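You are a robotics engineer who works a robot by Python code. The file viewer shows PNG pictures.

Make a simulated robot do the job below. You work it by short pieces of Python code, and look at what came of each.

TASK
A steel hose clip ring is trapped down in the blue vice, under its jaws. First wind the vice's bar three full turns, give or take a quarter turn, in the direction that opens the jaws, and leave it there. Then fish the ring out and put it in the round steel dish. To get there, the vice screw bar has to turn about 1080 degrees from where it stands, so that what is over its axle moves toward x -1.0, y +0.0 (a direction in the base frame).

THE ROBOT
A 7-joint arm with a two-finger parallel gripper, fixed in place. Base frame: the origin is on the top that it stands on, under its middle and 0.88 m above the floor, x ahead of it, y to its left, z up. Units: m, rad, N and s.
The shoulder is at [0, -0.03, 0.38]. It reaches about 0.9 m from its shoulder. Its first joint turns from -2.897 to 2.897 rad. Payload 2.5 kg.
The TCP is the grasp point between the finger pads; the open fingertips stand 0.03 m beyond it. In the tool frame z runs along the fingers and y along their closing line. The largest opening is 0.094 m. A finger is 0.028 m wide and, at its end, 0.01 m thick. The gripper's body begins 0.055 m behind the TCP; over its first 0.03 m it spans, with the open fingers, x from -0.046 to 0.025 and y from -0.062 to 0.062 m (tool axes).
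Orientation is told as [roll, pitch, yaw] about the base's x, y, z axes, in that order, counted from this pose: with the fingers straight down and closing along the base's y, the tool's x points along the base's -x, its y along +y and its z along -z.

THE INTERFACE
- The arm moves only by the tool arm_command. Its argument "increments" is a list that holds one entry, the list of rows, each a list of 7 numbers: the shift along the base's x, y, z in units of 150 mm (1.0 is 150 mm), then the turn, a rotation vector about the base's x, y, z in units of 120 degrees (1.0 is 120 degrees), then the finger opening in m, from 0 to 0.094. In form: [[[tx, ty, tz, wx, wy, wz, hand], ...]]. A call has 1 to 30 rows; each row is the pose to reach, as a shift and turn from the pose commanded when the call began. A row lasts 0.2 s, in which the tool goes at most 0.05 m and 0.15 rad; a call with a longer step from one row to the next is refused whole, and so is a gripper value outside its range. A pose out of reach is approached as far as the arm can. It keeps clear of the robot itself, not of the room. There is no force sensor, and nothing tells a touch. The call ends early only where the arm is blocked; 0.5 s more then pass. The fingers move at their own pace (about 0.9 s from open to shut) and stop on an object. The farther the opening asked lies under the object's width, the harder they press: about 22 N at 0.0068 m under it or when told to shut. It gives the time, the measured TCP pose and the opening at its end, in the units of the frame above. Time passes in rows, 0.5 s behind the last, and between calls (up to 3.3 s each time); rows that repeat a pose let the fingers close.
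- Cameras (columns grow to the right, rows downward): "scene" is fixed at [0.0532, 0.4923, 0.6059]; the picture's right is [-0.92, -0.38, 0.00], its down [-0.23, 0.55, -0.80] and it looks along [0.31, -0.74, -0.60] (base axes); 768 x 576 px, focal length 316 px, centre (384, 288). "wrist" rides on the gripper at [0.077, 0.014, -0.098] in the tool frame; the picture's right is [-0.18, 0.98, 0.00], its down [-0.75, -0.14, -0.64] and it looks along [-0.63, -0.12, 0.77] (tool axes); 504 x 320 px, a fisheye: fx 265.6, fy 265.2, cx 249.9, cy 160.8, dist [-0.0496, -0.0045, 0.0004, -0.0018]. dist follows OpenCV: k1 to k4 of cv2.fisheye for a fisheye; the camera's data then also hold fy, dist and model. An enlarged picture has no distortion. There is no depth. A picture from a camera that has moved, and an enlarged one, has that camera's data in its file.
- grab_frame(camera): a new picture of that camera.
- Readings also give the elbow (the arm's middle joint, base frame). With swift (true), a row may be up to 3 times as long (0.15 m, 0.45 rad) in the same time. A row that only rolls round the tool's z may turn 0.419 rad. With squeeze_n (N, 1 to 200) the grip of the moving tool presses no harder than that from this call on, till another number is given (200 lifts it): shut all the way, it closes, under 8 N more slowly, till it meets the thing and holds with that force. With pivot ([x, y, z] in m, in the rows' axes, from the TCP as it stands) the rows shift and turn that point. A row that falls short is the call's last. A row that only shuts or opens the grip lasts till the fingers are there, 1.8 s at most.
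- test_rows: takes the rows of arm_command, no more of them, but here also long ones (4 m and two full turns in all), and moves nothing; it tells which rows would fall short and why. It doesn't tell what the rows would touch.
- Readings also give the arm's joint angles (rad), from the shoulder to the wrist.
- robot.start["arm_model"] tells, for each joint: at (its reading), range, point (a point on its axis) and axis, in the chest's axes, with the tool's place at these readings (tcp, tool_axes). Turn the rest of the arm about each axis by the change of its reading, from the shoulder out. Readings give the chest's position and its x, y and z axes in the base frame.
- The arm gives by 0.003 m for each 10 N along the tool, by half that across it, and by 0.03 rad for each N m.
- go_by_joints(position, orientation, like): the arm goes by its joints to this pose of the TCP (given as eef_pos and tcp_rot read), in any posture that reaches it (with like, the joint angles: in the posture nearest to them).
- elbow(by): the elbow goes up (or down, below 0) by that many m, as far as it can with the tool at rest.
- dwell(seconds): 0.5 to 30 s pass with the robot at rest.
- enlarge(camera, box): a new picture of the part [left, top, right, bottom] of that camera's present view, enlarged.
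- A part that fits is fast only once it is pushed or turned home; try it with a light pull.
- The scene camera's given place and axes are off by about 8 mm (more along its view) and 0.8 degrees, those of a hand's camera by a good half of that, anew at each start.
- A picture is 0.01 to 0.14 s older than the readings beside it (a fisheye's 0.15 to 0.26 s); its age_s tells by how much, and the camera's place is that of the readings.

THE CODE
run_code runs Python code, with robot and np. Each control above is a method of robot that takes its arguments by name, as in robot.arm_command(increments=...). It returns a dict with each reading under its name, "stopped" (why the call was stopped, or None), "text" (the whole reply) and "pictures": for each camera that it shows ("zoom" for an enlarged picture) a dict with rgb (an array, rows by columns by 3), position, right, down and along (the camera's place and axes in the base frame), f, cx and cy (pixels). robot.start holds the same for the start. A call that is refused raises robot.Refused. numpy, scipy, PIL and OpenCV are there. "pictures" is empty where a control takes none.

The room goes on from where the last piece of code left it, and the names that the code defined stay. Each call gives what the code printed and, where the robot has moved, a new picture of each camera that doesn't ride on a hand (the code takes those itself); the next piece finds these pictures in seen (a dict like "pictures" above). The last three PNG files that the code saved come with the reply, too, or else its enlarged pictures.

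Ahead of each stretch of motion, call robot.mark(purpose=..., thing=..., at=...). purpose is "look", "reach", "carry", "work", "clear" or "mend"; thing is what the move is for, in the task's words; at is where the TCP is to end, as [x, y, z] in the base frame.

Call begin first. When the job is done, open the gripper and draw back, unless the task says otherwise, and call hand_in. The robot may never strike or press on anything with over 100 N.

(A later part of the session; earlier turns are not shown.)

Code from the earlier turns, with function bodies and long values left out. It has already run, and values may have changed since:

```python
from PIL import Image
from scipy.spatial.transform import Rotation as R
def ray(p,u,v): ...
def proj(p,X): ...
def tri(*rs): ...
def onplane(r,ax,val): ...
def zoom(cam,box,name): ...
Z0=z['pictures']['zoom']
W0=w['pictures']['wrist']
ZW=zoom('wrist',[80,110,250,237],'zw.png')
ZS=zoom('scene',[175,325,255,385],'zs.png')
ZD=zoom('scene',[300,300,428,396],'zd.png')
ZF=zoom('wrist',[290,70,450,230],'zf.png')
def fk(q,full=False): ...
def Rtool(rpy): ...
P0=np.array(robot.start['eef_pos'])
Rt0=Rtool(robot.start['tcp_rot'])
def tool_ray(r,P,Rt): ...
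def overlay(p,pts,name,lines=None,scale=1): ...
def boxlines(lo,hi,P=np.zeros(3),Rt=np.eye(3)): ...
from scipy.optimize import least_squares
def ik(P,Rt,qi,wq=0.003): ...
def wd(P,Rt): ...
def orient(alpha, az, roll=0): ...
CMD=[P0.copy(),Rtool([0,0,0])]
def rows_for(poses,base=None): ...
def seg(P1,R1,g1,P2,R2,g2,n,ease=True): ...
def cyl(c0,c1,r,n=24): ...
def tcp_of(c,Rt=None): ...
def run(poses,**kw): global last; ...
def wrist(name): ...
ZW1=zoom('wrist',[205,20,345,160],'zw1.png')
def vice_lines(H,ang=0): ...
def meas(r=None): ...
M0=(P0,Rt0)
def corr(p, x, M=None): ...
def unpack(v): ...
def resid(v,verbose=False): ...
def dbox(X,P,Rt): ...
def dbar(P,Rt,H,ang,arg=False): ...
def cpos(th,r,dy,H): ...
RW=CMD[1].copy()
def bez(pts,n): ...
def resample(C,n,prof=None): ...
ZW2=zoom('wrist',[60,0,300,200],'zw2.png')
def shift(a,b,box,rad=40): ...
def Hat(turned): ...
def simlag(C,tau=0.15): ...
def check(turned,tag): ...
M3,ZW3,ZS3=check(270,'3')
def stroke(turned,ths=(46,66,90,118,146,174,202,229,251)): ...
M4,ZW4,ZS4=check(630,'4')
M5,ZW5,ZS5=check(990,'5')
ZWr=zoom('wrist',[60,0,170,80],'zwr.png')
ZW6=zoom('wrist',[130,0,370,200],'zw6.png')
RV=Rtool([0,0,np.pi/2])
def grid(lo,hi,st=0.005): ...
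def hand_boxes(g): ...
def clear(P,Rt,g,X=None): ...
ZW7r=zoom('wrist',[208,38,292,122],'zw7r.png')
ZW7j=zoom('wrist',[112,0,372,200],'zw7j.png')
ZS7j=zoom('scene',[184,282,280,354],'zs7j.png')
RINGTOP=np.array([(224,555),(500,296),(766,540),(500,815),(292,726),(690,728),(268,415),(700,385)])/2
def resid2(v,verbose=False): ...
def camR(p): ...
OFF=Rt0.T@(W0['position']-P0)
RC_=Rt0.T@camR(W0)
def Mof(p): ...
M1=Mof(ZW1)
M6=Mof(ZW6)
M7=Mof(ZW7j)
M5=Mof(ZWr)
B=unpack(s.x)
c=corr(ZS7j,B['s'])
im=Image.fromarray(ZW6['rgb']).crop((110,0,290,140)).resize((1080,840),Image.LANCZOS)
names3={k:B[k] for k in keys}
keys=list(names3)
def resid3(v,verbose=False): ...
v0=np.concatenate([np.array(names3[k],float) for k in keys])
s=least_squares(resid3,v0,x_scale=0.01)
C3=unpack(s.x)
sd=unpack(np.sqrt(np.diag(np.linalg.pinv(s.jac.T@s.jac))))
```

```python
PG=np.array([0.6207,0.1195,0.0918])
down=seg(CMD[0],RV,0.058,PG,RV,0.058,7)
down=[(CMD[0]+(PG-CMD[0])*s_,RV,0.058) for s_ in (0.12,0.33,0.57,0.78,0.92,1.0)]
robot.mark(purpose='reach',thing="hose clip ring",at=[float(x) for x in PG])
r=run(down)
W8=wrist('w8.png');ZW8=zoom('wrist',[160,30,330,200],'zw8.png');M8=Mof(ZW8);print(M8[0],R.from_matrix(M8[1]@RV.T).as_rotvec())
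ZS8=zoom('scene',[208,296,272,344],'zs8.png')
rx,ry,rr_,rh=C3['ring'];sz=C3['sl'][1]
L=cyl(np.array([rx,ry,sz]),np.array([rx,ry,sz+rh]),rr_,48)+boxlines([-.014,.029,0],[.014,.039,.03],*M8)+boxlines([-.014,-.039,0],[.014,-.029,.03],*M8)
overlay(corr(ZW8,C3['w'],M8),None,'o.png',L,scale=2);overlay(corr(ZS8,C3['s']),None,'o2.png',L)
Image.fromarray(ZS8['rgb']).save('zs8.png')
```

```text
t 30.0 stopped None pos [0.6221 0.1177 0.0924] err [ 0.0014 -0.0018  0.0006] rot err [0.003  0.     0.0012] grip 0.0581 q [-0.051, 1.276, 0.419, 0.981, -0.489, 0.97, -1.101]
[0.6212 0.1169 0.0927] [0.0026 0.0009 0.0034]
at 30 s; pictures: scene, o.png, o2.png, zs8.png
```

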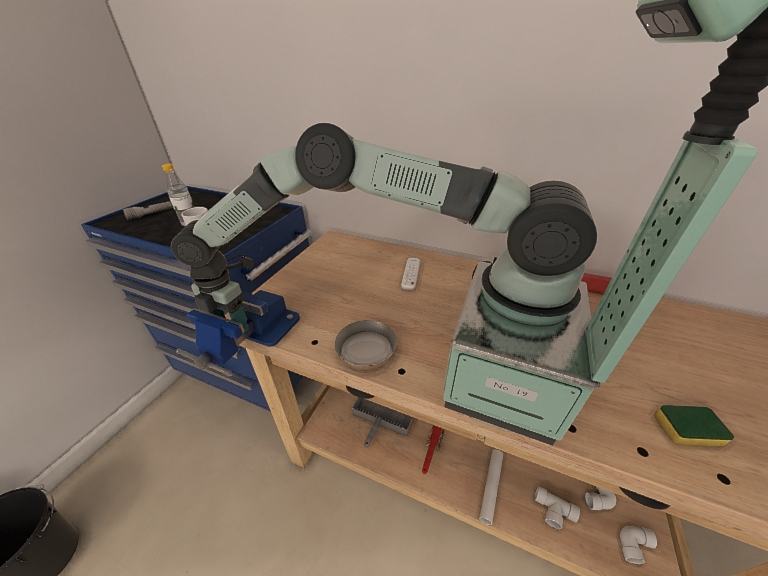

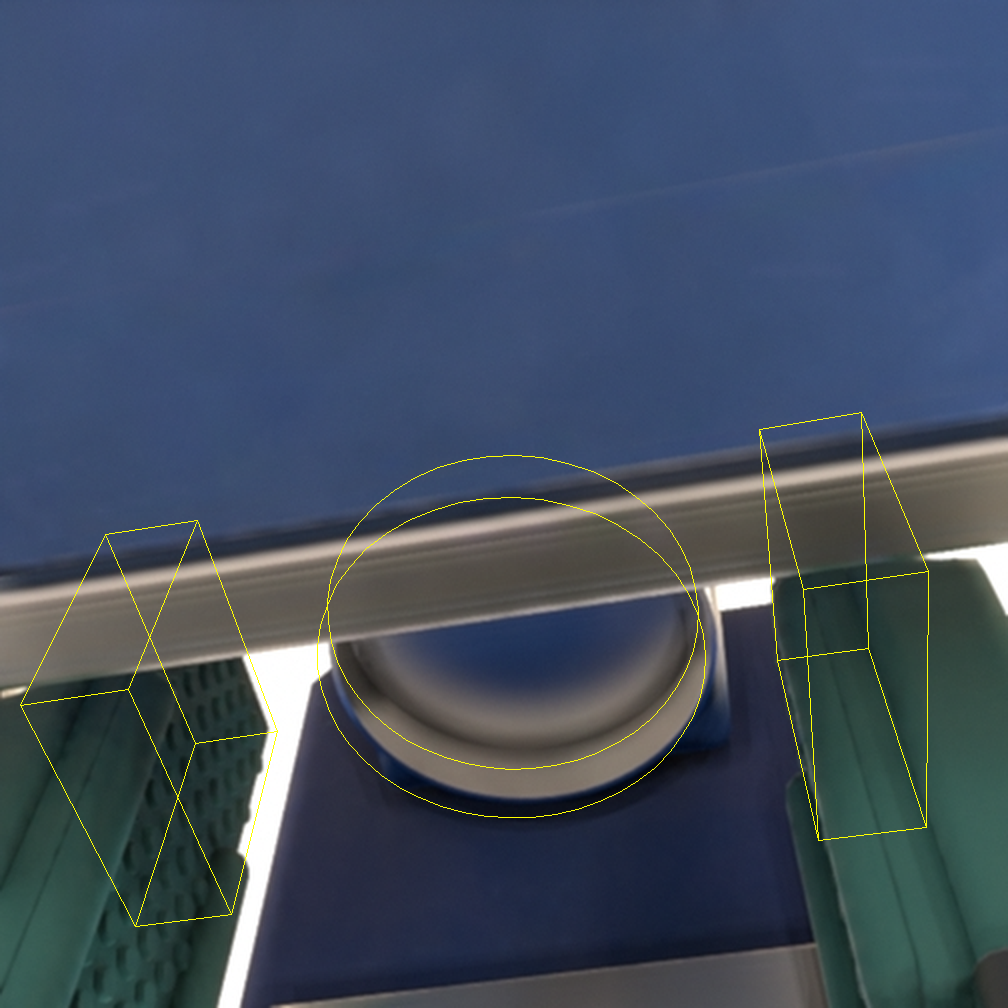

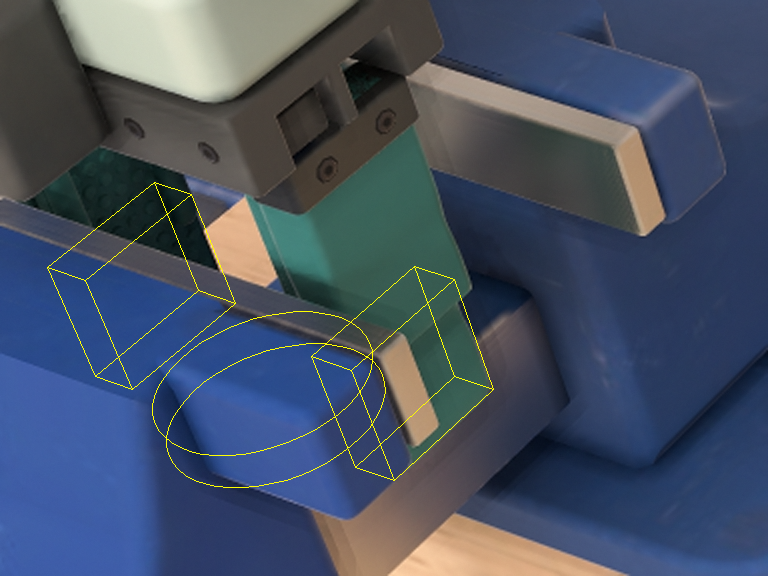

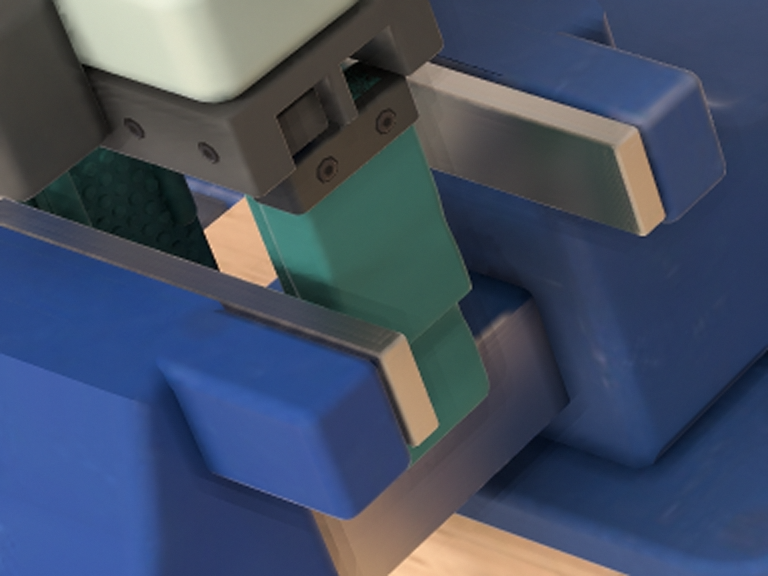

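```python
ZW8r=zoom('wrist',[200,88,300,168],'zw8r.png')
Image.fromarray(ZW8r['rgb']).resize((1008,1008),Image.LANCZOS).point(lambda v:int(255*(v/255)**0.7)).save('zw8r.png')
c=corr(ZW8,C3['w'],M8)
print('fixed edge',[onplane(ray(c,*np.array(uv)/2),2,C3['jz'][0]) for uv in [(300,645),(745,580)]])
print('moving plate bottom',[onplane(ray(c,*np.array(uv)/2),2,C3['jz'][1]) for uv in [(280,1004),(810,944)]])
c7=corr(ZW7r,C3['w']+C3['n7'],M7)
for zz in (0.057,0.060,0.063):
    print(zz,'slide corners 8',[onplane(ray(c,*np.array(uv)/2),2,zz) for uv in [(385,785),(728,745)]],'7',[onplane(ray(c7,*uv),2,zz) for uv in [(152,413),(399,375)]])
cs=corr(ZS8,C3['s'])
print('slide edge (scene)',[onplane(ray(cs,*uv),0,0.5993) for uv in [(531,294),(478,339)]])
```

```text
fixed edge [array([0.6245, 0.0824, 0.1226]), array([0.5988, 0.0824, 0.1226])]
moving plate bottom [array([0.6462, 0.1378, 0.099 ]), array([0.5942, 0.138 , 0.099 ])]
0.057 slide corners 8 [array([0.6413, 0.1455, 0.057 ]), array([0.5983, 0.1464, 0.057 ])] 7 [array([0.6421, 0.1479, 0.057 ]), array([0.5991, 0.1481, 0.057 ])]
0.06 slide corners 8 [array([0.6405, 0.1432, 0.06  ]), array([0.5984, 0.144 , 0.06  ])] 7 [array([0.6415, 0.1464, 0.06  ]), array([0.5991, 0.1466, 0.06  ])]
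0.063 slide corners 8 [array([0.6396, 0.1408, 0.063 ]), array([0.5985, 0.1416, 0.063 ])] 7 [array([0.641 , 0.1449, 0.063 ]), array([0.5992, 0.1451, 0.063 ])]
slide edge (scene) [array([0.5993, 0.0739, 0.0581]), array([0.5993, 0.0896, 0.0588])]
at 30 s; pictures: zw8r.png
```

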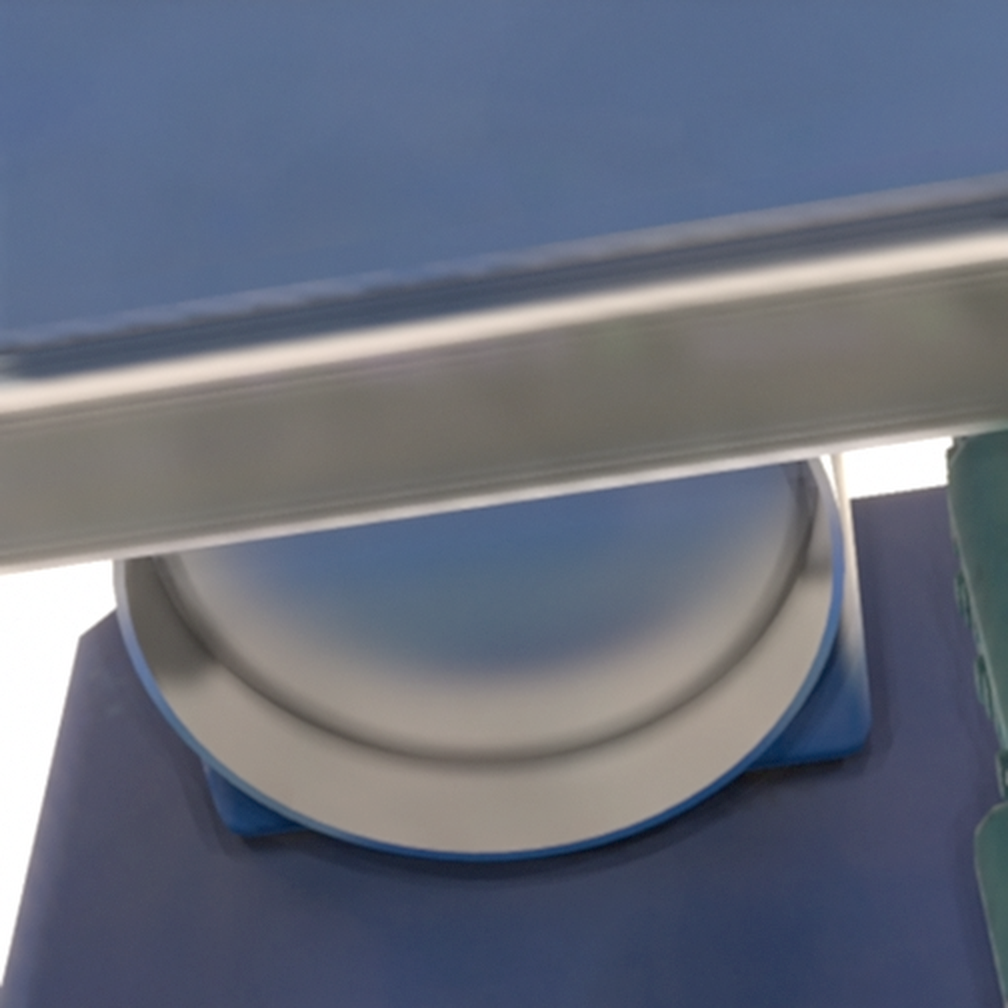

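```python
PG2=np.array([0.6200,0.1195,0.0908])
r=run([(PG2,RV,0.058),(PG2,RV,0.0)],squeeze_n=18)
ZW9=zoom('wrist',[200,88,300,168],'zw9.png');M9=Mof(ZW9);print(M9[0],robot.grab_frame(camera='wrist').get('grip_width'))
ZS9=zoom('scene',[208,296,272,344],'zs9.png')
```

```text
t 31.1 stopped None pos [0.6209 0.1194 0.0924] err [ 0.0009 -0.0001  0.0016] rot err [0.003  0.     0.0012] grip 0.0439 q [-0.051, 1.274, 0.419, 0.99, -0.489, 0.963, -1.098]
[0.6205 0.1179 0.091 ] None
at 31 s; pictures: scene, zw9.png, zs9.png
```

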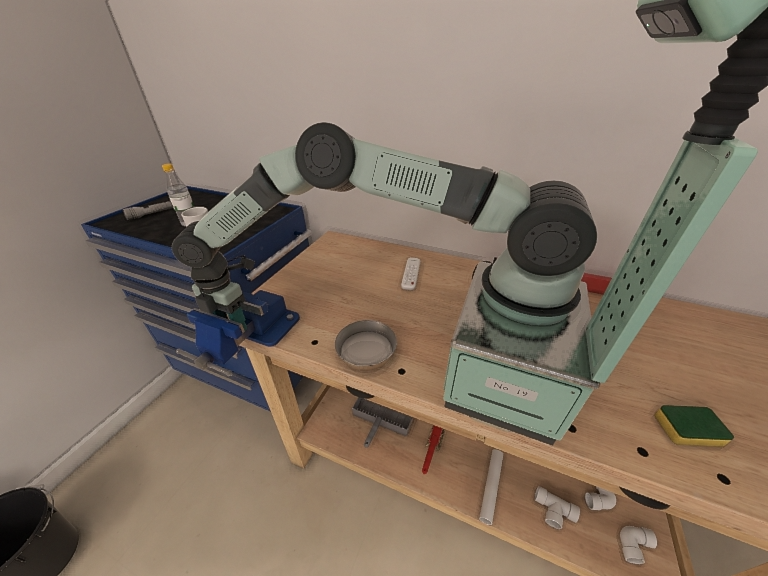

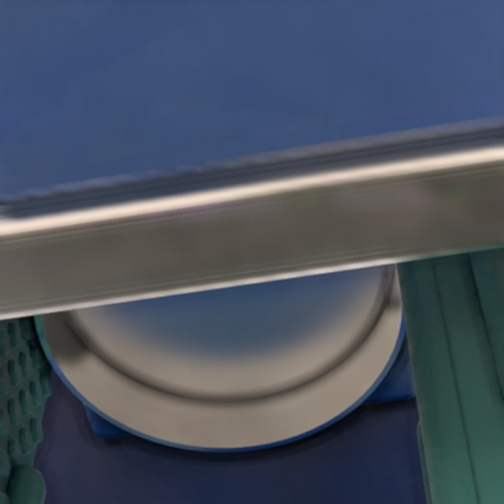

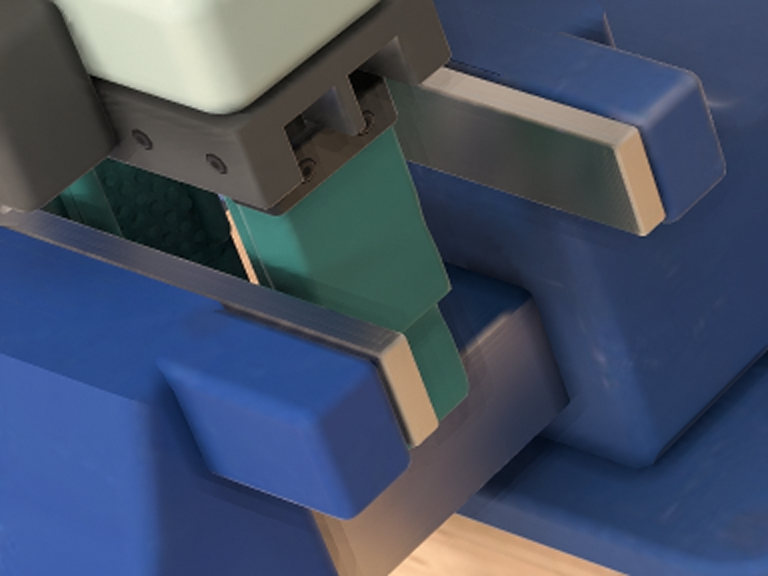

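```python
PL=np.array([0.620,0.1145,0.110])
robot.mark(purpose='carry',thing="hose clip ring",at=[float(x) for x in PL])
r=run([(PG2+[0,0,0.002],RV,0.0),(PG2+[0,-0.0005,0.007],RV,0.0),(PG2+[0,-0.003,0.014],RV,0.0),(PL,RV,0.0)])
ZW10=zoom('wrist',[190,60,310,180],'zw10.png');M10=Mof(ZW10);print(M10[0])
ZS10=zoom('scene',[208,296,272,344],'zs10.png')
Image.fromarray(ZW10['rgb']).resize((1008,1008),Image.LANCZOS).point(lambda v:int(255*(v/255)**0.7)).save('zw10.png')
```

```text
t 32.5 stopped None pos [0.6198 0.1138 0.1104] err [-0.0002 -0.0007  0.0004] rot err [ 0.004  -0.003   0.0012] grip 0.0412 q [-0.035, 1.23, 0.422, 1.023, -0.483, 0.972, -1.101]
[0.6189 0.1118 0.1097]
at 33 s; pictures: scene, zs10.png, zw10.png
```

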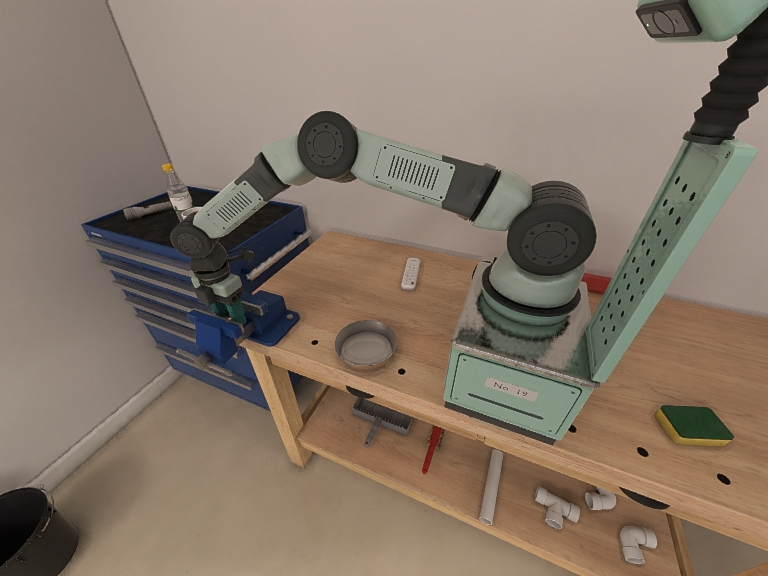

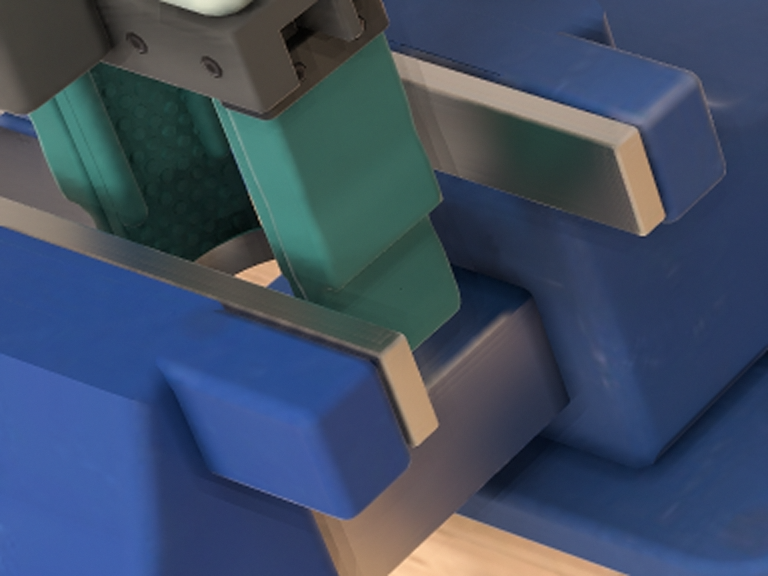

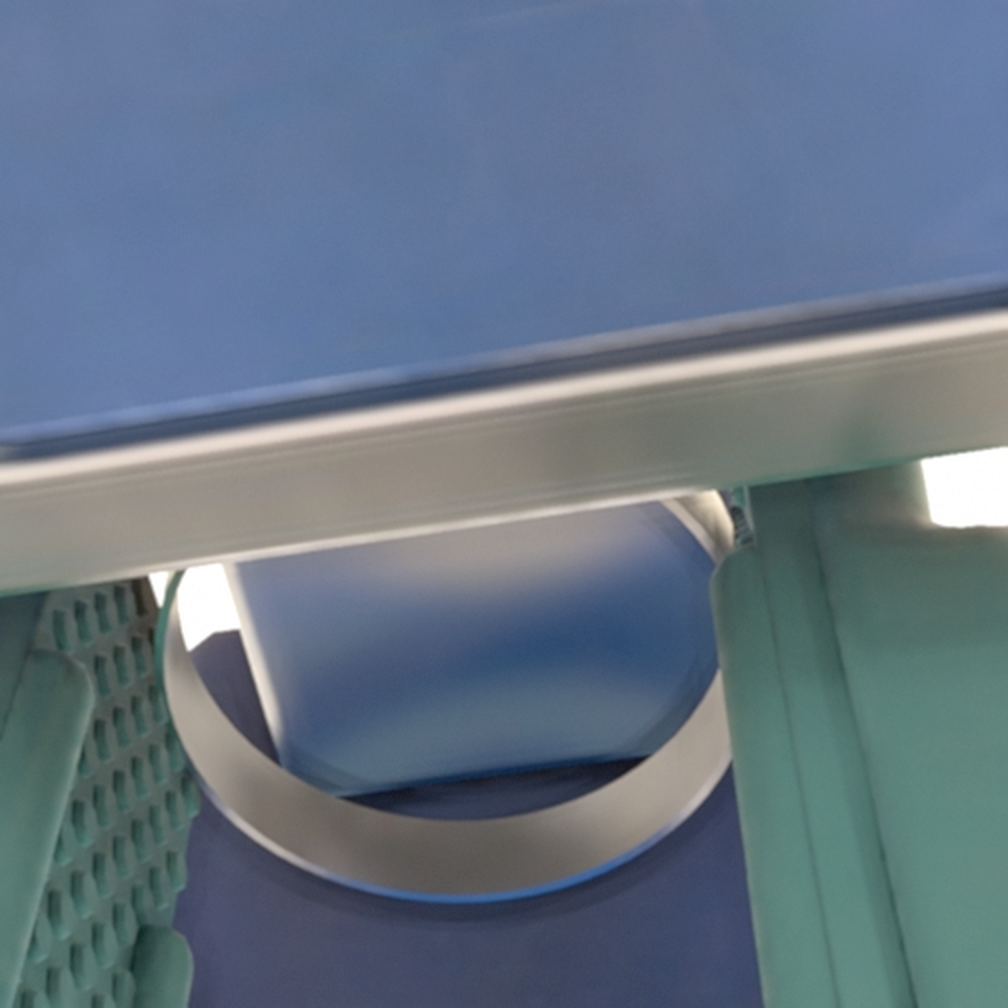

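```python
for nm,p,M,pts in [('before',ZW9,M9,[(225,451),(95,410),(352,405),(40,335)]),('after',ZW10,M10,[(240,451.5),(79,330),(100,395),(150,433),(330,418),(364,385)])]:
    c=corr(p,C3['w'],M)
    for zt in (0.021,0.023,0.025,0.027):
        X=np.array([onplane(tool_ray(ray(c,*uv),*M),2,zt) for uv in pts])
        f=least_squares(lambda v:np.hypot(X[:,0]-v[0],X[:,1]-v[1])-v[2],[-.004,0,.02]);print(nm,zt,f.x,np.abs(f.fun).max().round(4))
# dish
cd=corr(ZD,C3['s']);cw=corr(W0,C3['w'],M0)
rimS=[(209,268),(580,255),(400,122),(395,396),(262,165),(530,160),(270,367),(520,352)]
rimW=np.array([(66,90),(130,5),(189,75),(120,166),(165,143),(80,140)])/2
def f(v):
    o=[]
    for c,P_ in((cd,rimS),(cw,rimW)):
        for uv in P_: X=onplane(ray(c,*uv),2,v[2]);o.append(np.hypot(X[0]-v[0],X[1]-v[1])-v[3])
    return o
D=least_squares(f,[.31,0,.03,.07]);print('dish rim',D.x,np.abs(D.fun).max())
print('floor edge',[onplane(ray(cd,*uv),2,0.002) for uv in [(245,305),(552,300),(400,188)]])
```

```text
before 0.021 [-0.0048 -0.0005  0.0203] 0.0
before 0.023 [-0.0061 -0.0008  0.0206] 0.0
before 0.025 [-0.0075 -0.0011  0.021 ] 0.0
before 0.027 [-0.0089 -0.0014  0.0213] 0.0
after 0.021 [-0.0045  0.      0.0206] 0.0003
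after 0.023 [-0.0058 -0.0003  0.0209] 0.0003
after 0.025 [-0.0072 -0.0006  0.0213] 0.0003
after 0.027 [-0.0086 -0.0009  0.0216] 0.0003
dish rim [0.3107 0.0152 0.0397 0.0745] 0.004709939281638584
floor edge [array([0.3713, 0.0347, 0.002 ]), array([ 0.2537, -0.017 ,  0.002 ]), array([ 0.3408, -0.0527,  0.002 ])]
at 33 s; pictures: none, as the robot has not moved
```

```python
PD=np.array([0.312,0.005,0.037])
p1=np.array([0.505,0.1145,0.112])
C=np.vstack([np.linspace(CMD[0],p1,30)[:-1],bez([p1,p1+[-0.08,0,0.002],[0.335,0.02,0.135],PD+[0,0,0.07],PD],120)])
n=19;prof=np.array([.35,.65,.9,1,1.1,1.2,1.3,1.4,1.45,1.45,1.4,1.3,1.2,1.05,.9,.7,.55,.4,.2])
Cs=resample(C,n,prof);carry=[(c,RV,0.0) for c in Cs]
t=np.linspace(0,2*np.pi,90);RIM=np.stack([.311+.0745*np.cos(t),.011+.0745*np.sin(t),0*t+.04],1)
q=np.array(last['joint angles'])
for i,c in enumerate(Cs):
    q,e=ik(c,RV,q);print(c,clear(c,RV,0.041).min().round(3),clear(c,RV,0.041,RIM).min().round(3),q.round(2))
tr=robot.test_rows(increments=[rows_for(carry)])['text'];print(tr)
if 'every row is in reach' in tr:
    robot.mark(purpose='carry',thing="hose clip ring",at=[float(x) for x in PD])
    r=run(carry)
    W11=wrist('w11.png');ZS11=zoom('scene',[300,290,428,386],'zs11.png');ZW11=zoom('wrist',[150,20,350,200],'zw11.png')
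```

```text
[0.6126 0.1145 0.1101] 0.012 0.215 [-0.03  1.21  0.42  1.06 -0.49  0.95 -1.09]
[0.5989 0.1145 0.1104] 0.012 0.202 [-0.03  1.17  0.41  1.15 -0.49  0.91 -1.06]
[0.5799 0.1145 0.1107] 0.012 0.185 [-0.02  1.13  0.41  1.27 -0.5   0.85 -1.02]
[0.5587 0.1145 0.1111] 0.012 0.166 [-0.02  1.08  0.4   1.38 -0.5   0.79 -0.99]
[0.5355 0.1145 0.1115] 0.012 0.145 [-0.02  1.03  0.39  1.49 -0.51  0.72 -0.95]
[0.5101 0.1145 0.1119] 0.013 0.124 [-0.02  0.98  0.37  1.61 -0.52  0.66 -0.91]
[0.4829 0.112  0.113 ] 0.032 0.101 [-0.03  0.93  0.36  1.72 -0.53  0.59 -0.87]
[0.4547 0.1032 0.115 ] 0.055 0.078 [-0.03  0.88  0.34  1.84 -0.54  0.51 -0.84]
[0.4272 0.0899 0.1171] 0.075 0.058 [-0.03  0.83  0.31  1.96 -0.56  0.44 -0.81]
[0.4011 0.074  0.1182] 0.097 0.048 [-0.02  0.78  0.28  2.07 -0.58  0.37 -0.8 ]
[0.3769 0.057  0.1175] 0.118 0.047 [-0.02  0.75  0.24  2.17 -0.6   0.29 -0.79]
[0.3553 0.0404 0.1138] 0.137 0.044 [-0.03  0.73  0.19  2.25 -0.63  0.22 -0.78]
[0.3368 0.0253 0.1056] 0.153 0.037 [-0.06  0.73  0.12  2.31 -0.65  0.13 -0.77]
[0.3235 0.0142 0.092 ] 0.163 0.036 [-0.1   0.76  0.04  2.35 -0.67  0.04 -0.77]
[0.3162 0.0083 0.0755] 0.169 0.036 [-0.15  0.81 -0.03  2.36 -0.66 -0.03 -0.78]
[0.3134 0.006  0.0612] 0.172 0.037 [-0.18  0.85 -0.07  2.36 -0.66 -0.08 -0.78]
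[0.3123 0.0052 0.0497] 0.173 0.035 [-0.2   0.89 -0.09  2.35 -0.65 -0.12 -0.79]
[0.312  0.005  0.0412] 0.173 0.033 [-0.21  0.92 -0.1   2.34 -0.64 -0.14 -0.79]
[0.312 0.005 0.037] 0.173 0.033 [-0.22  0.94 -0.11  2.33 -0.64 -0.15 -0.79]
every row is in reach
t 36.6 stopped None pos [0.3128 0.004  0.0434] err [ 0.0008 -0.001   0.0064] rot err [0.001  0.     0.0022] grip 0.041 q [-0.209, 0.913, -0.105, 2.335, -0.674, -0.133, -0.757]
at 37 s; pictures: scene, w11.png, zs11.png, zw11.png
```

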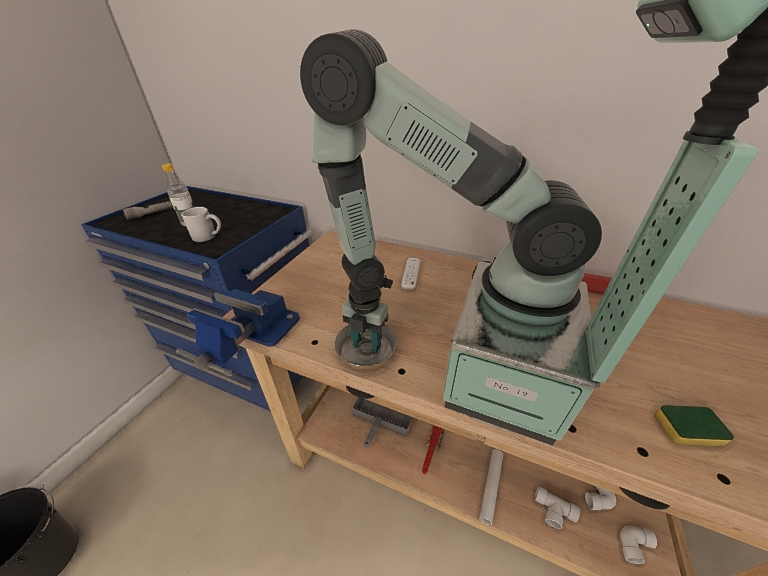

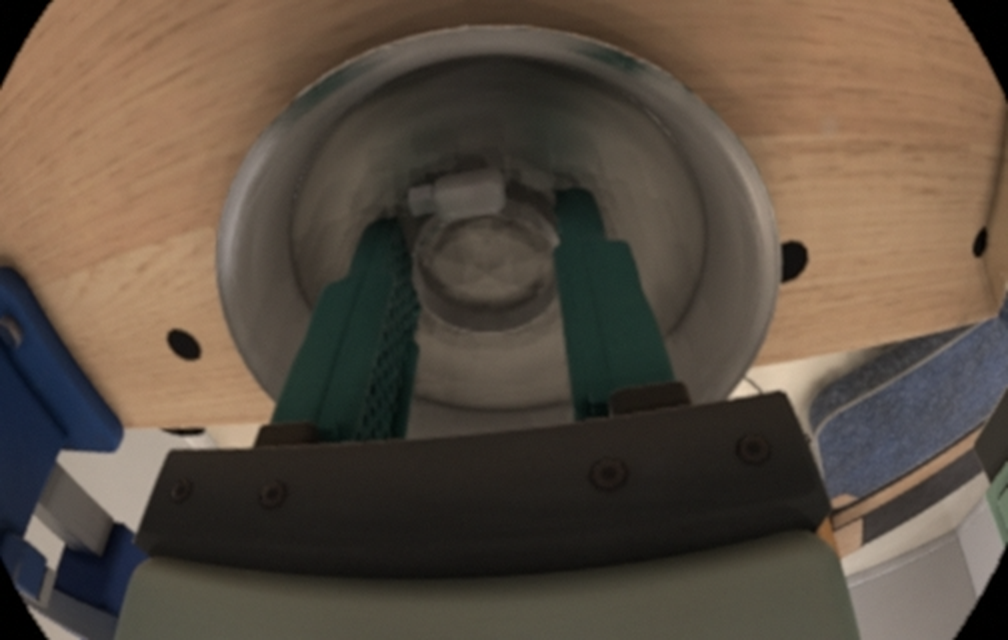

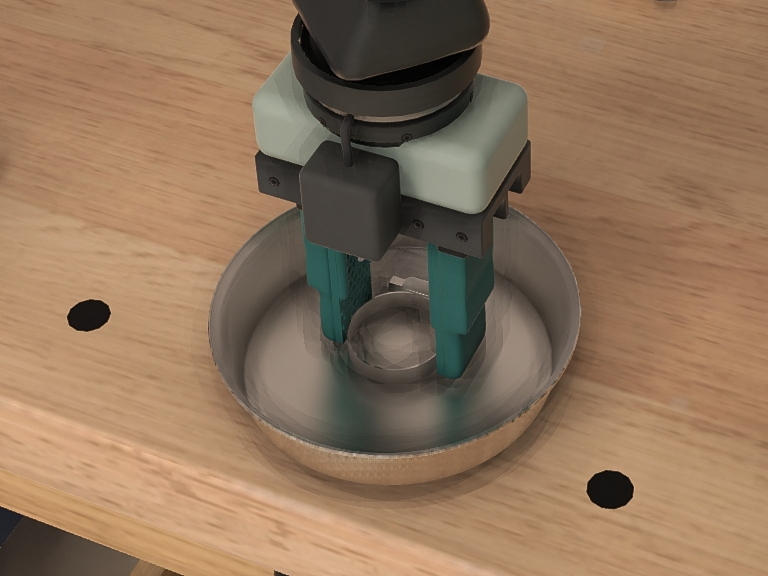

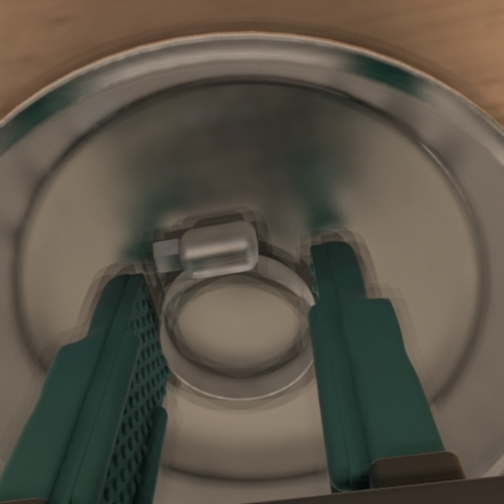

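```python
M11=Mof(ZW11);print(M11[0],Mof(W11)[0])
cw=corr(ZW11,C3['w'],M11);cd=corr(ZD,C3['s'])
fS=[(245,305),(552,300),(400,188),(300,212),(500,215)];fW=[(17,280),(250,79),(487,280),(250,479),(90,128),(420,145),(45,375),(440,402)]
def f(v):
    o=[]
    for c,P_ in((cd,fS),(cw,fW)):
        for uv in P_: X=onplane(ray(c,*uv),2,v[2]);o.append(np.hypot(X[0]-v[0],X[1]-v[1])-v[3])
    return o
D=least_squares(f,[.31,0,.003,.06]);print('dish floor',D.x,np.abs(D.fun).max())
```

```text
[0.3129 0.004  0.0438] [0.3129 0.004  0.0438]
dish floor [0.3108 0.0134 0.0125 0.0626] 0.0022015573618619083
at 37 s; pictures: none, as the robot has not moved
```

```python
PU=np.array([0.3125,0.0045,0.0455]);PE=np.array([0.325,0.01,0.19])
robot.mark(purpose='clear',thing="hose clip ring",at=[float(x) for x in PE])
poses=[(PU,RV,0.0),(PU,RV,0.062)]+[(PU+(PE-PU)*[s_**2,s_**2,s_],RV,g) for s_,g in ((0.05,.062),(0.17,.062),(0.36,.062),(0.58,.094),(0.78,.094),(0.93,.094),(1,.094))]
r=run(poses)
ZS12=zoom('scene',[300,290,428,386],'zs12.png');ZS13=zoom('scene',[150,270,310,390],'zs13.png');W12=wrist('w12.png')
c=corr(ZS13,C3['s'])
```

```text
t 39.2 stopped None pos [0.3229 0.0107 0.191 ] err [-0.0021  0.0007  0.001 ] rot err [0.001  0.     0.0022] grip 0.0938 q [0.239, 0.482, 0.417, 2.386, -0.562, 0.361, -0.906]
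at 39 s; pictures: scene, zs12.png, zs13.png, w12.png
```

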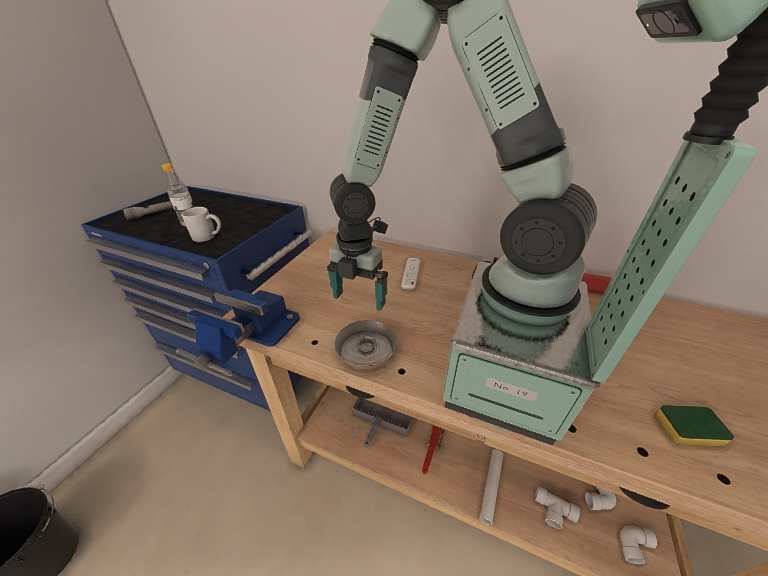

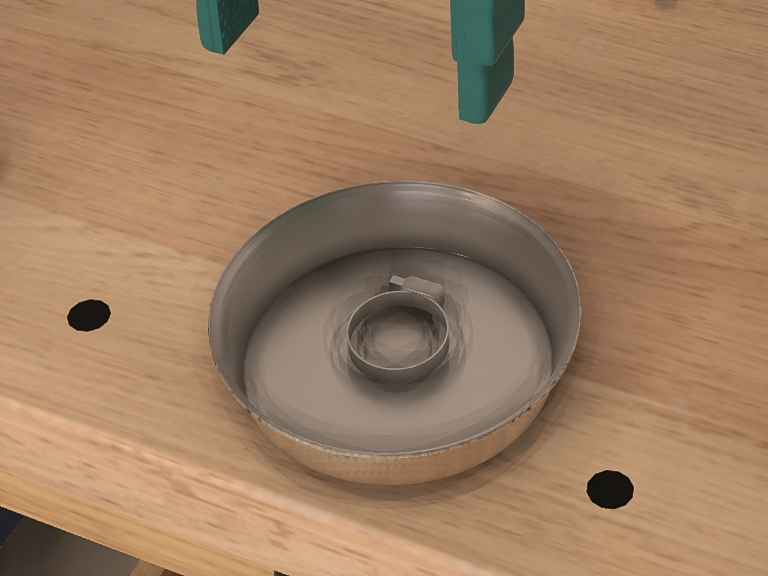

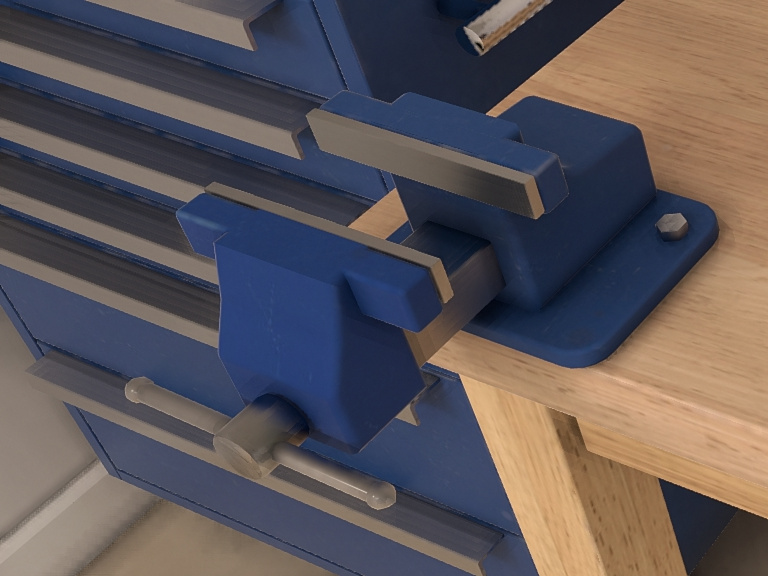

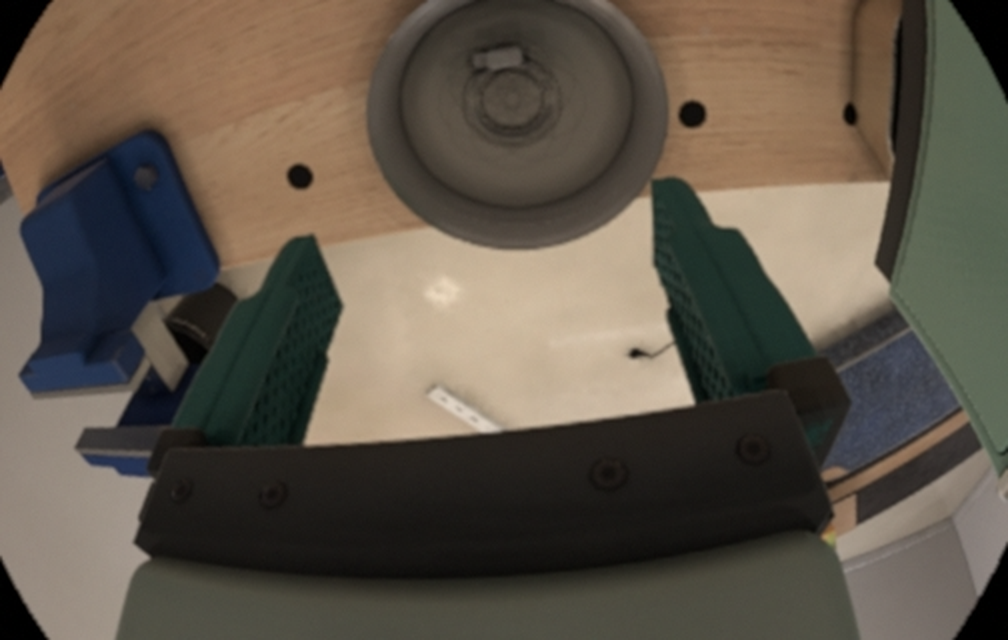

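```python
c0_=corr(ZS,C3['s']);c1_=corr(ZS13,C3['s']);zH=C3['H'][2]
f0=onplane(ray(c0_,295,332),2,zH);f1=onplane(ray(c1_,238,457),2,zH);dy=f1[1]-f0[1];print('hub travel',f1-f0,'turns at 6 mm',dy/0.006)
def ang(c,a,b,y):
    d=onplane(ray(c,*b),1,y)-onplane(ray(c,*a),1,y);return np.degrees(np.arctan2(d[2],d[0]))
print('bar angle start',ang(c0_,(577,395),(106,208),C3['H'][1]),'end',ang(c1_,(380,495),(139,390),C3['H'][1]+dy))
```

```text
hub travel [-0.0002  0.0173  0.    ] turns at 6 mm 2.8837056704512087
bar angle start 0.3420963926890441 end 2.6730533337378963
at 39 s; pictures: none, as the robot has not moved
```

Request:
hand_in()

```text
Handed in.
```

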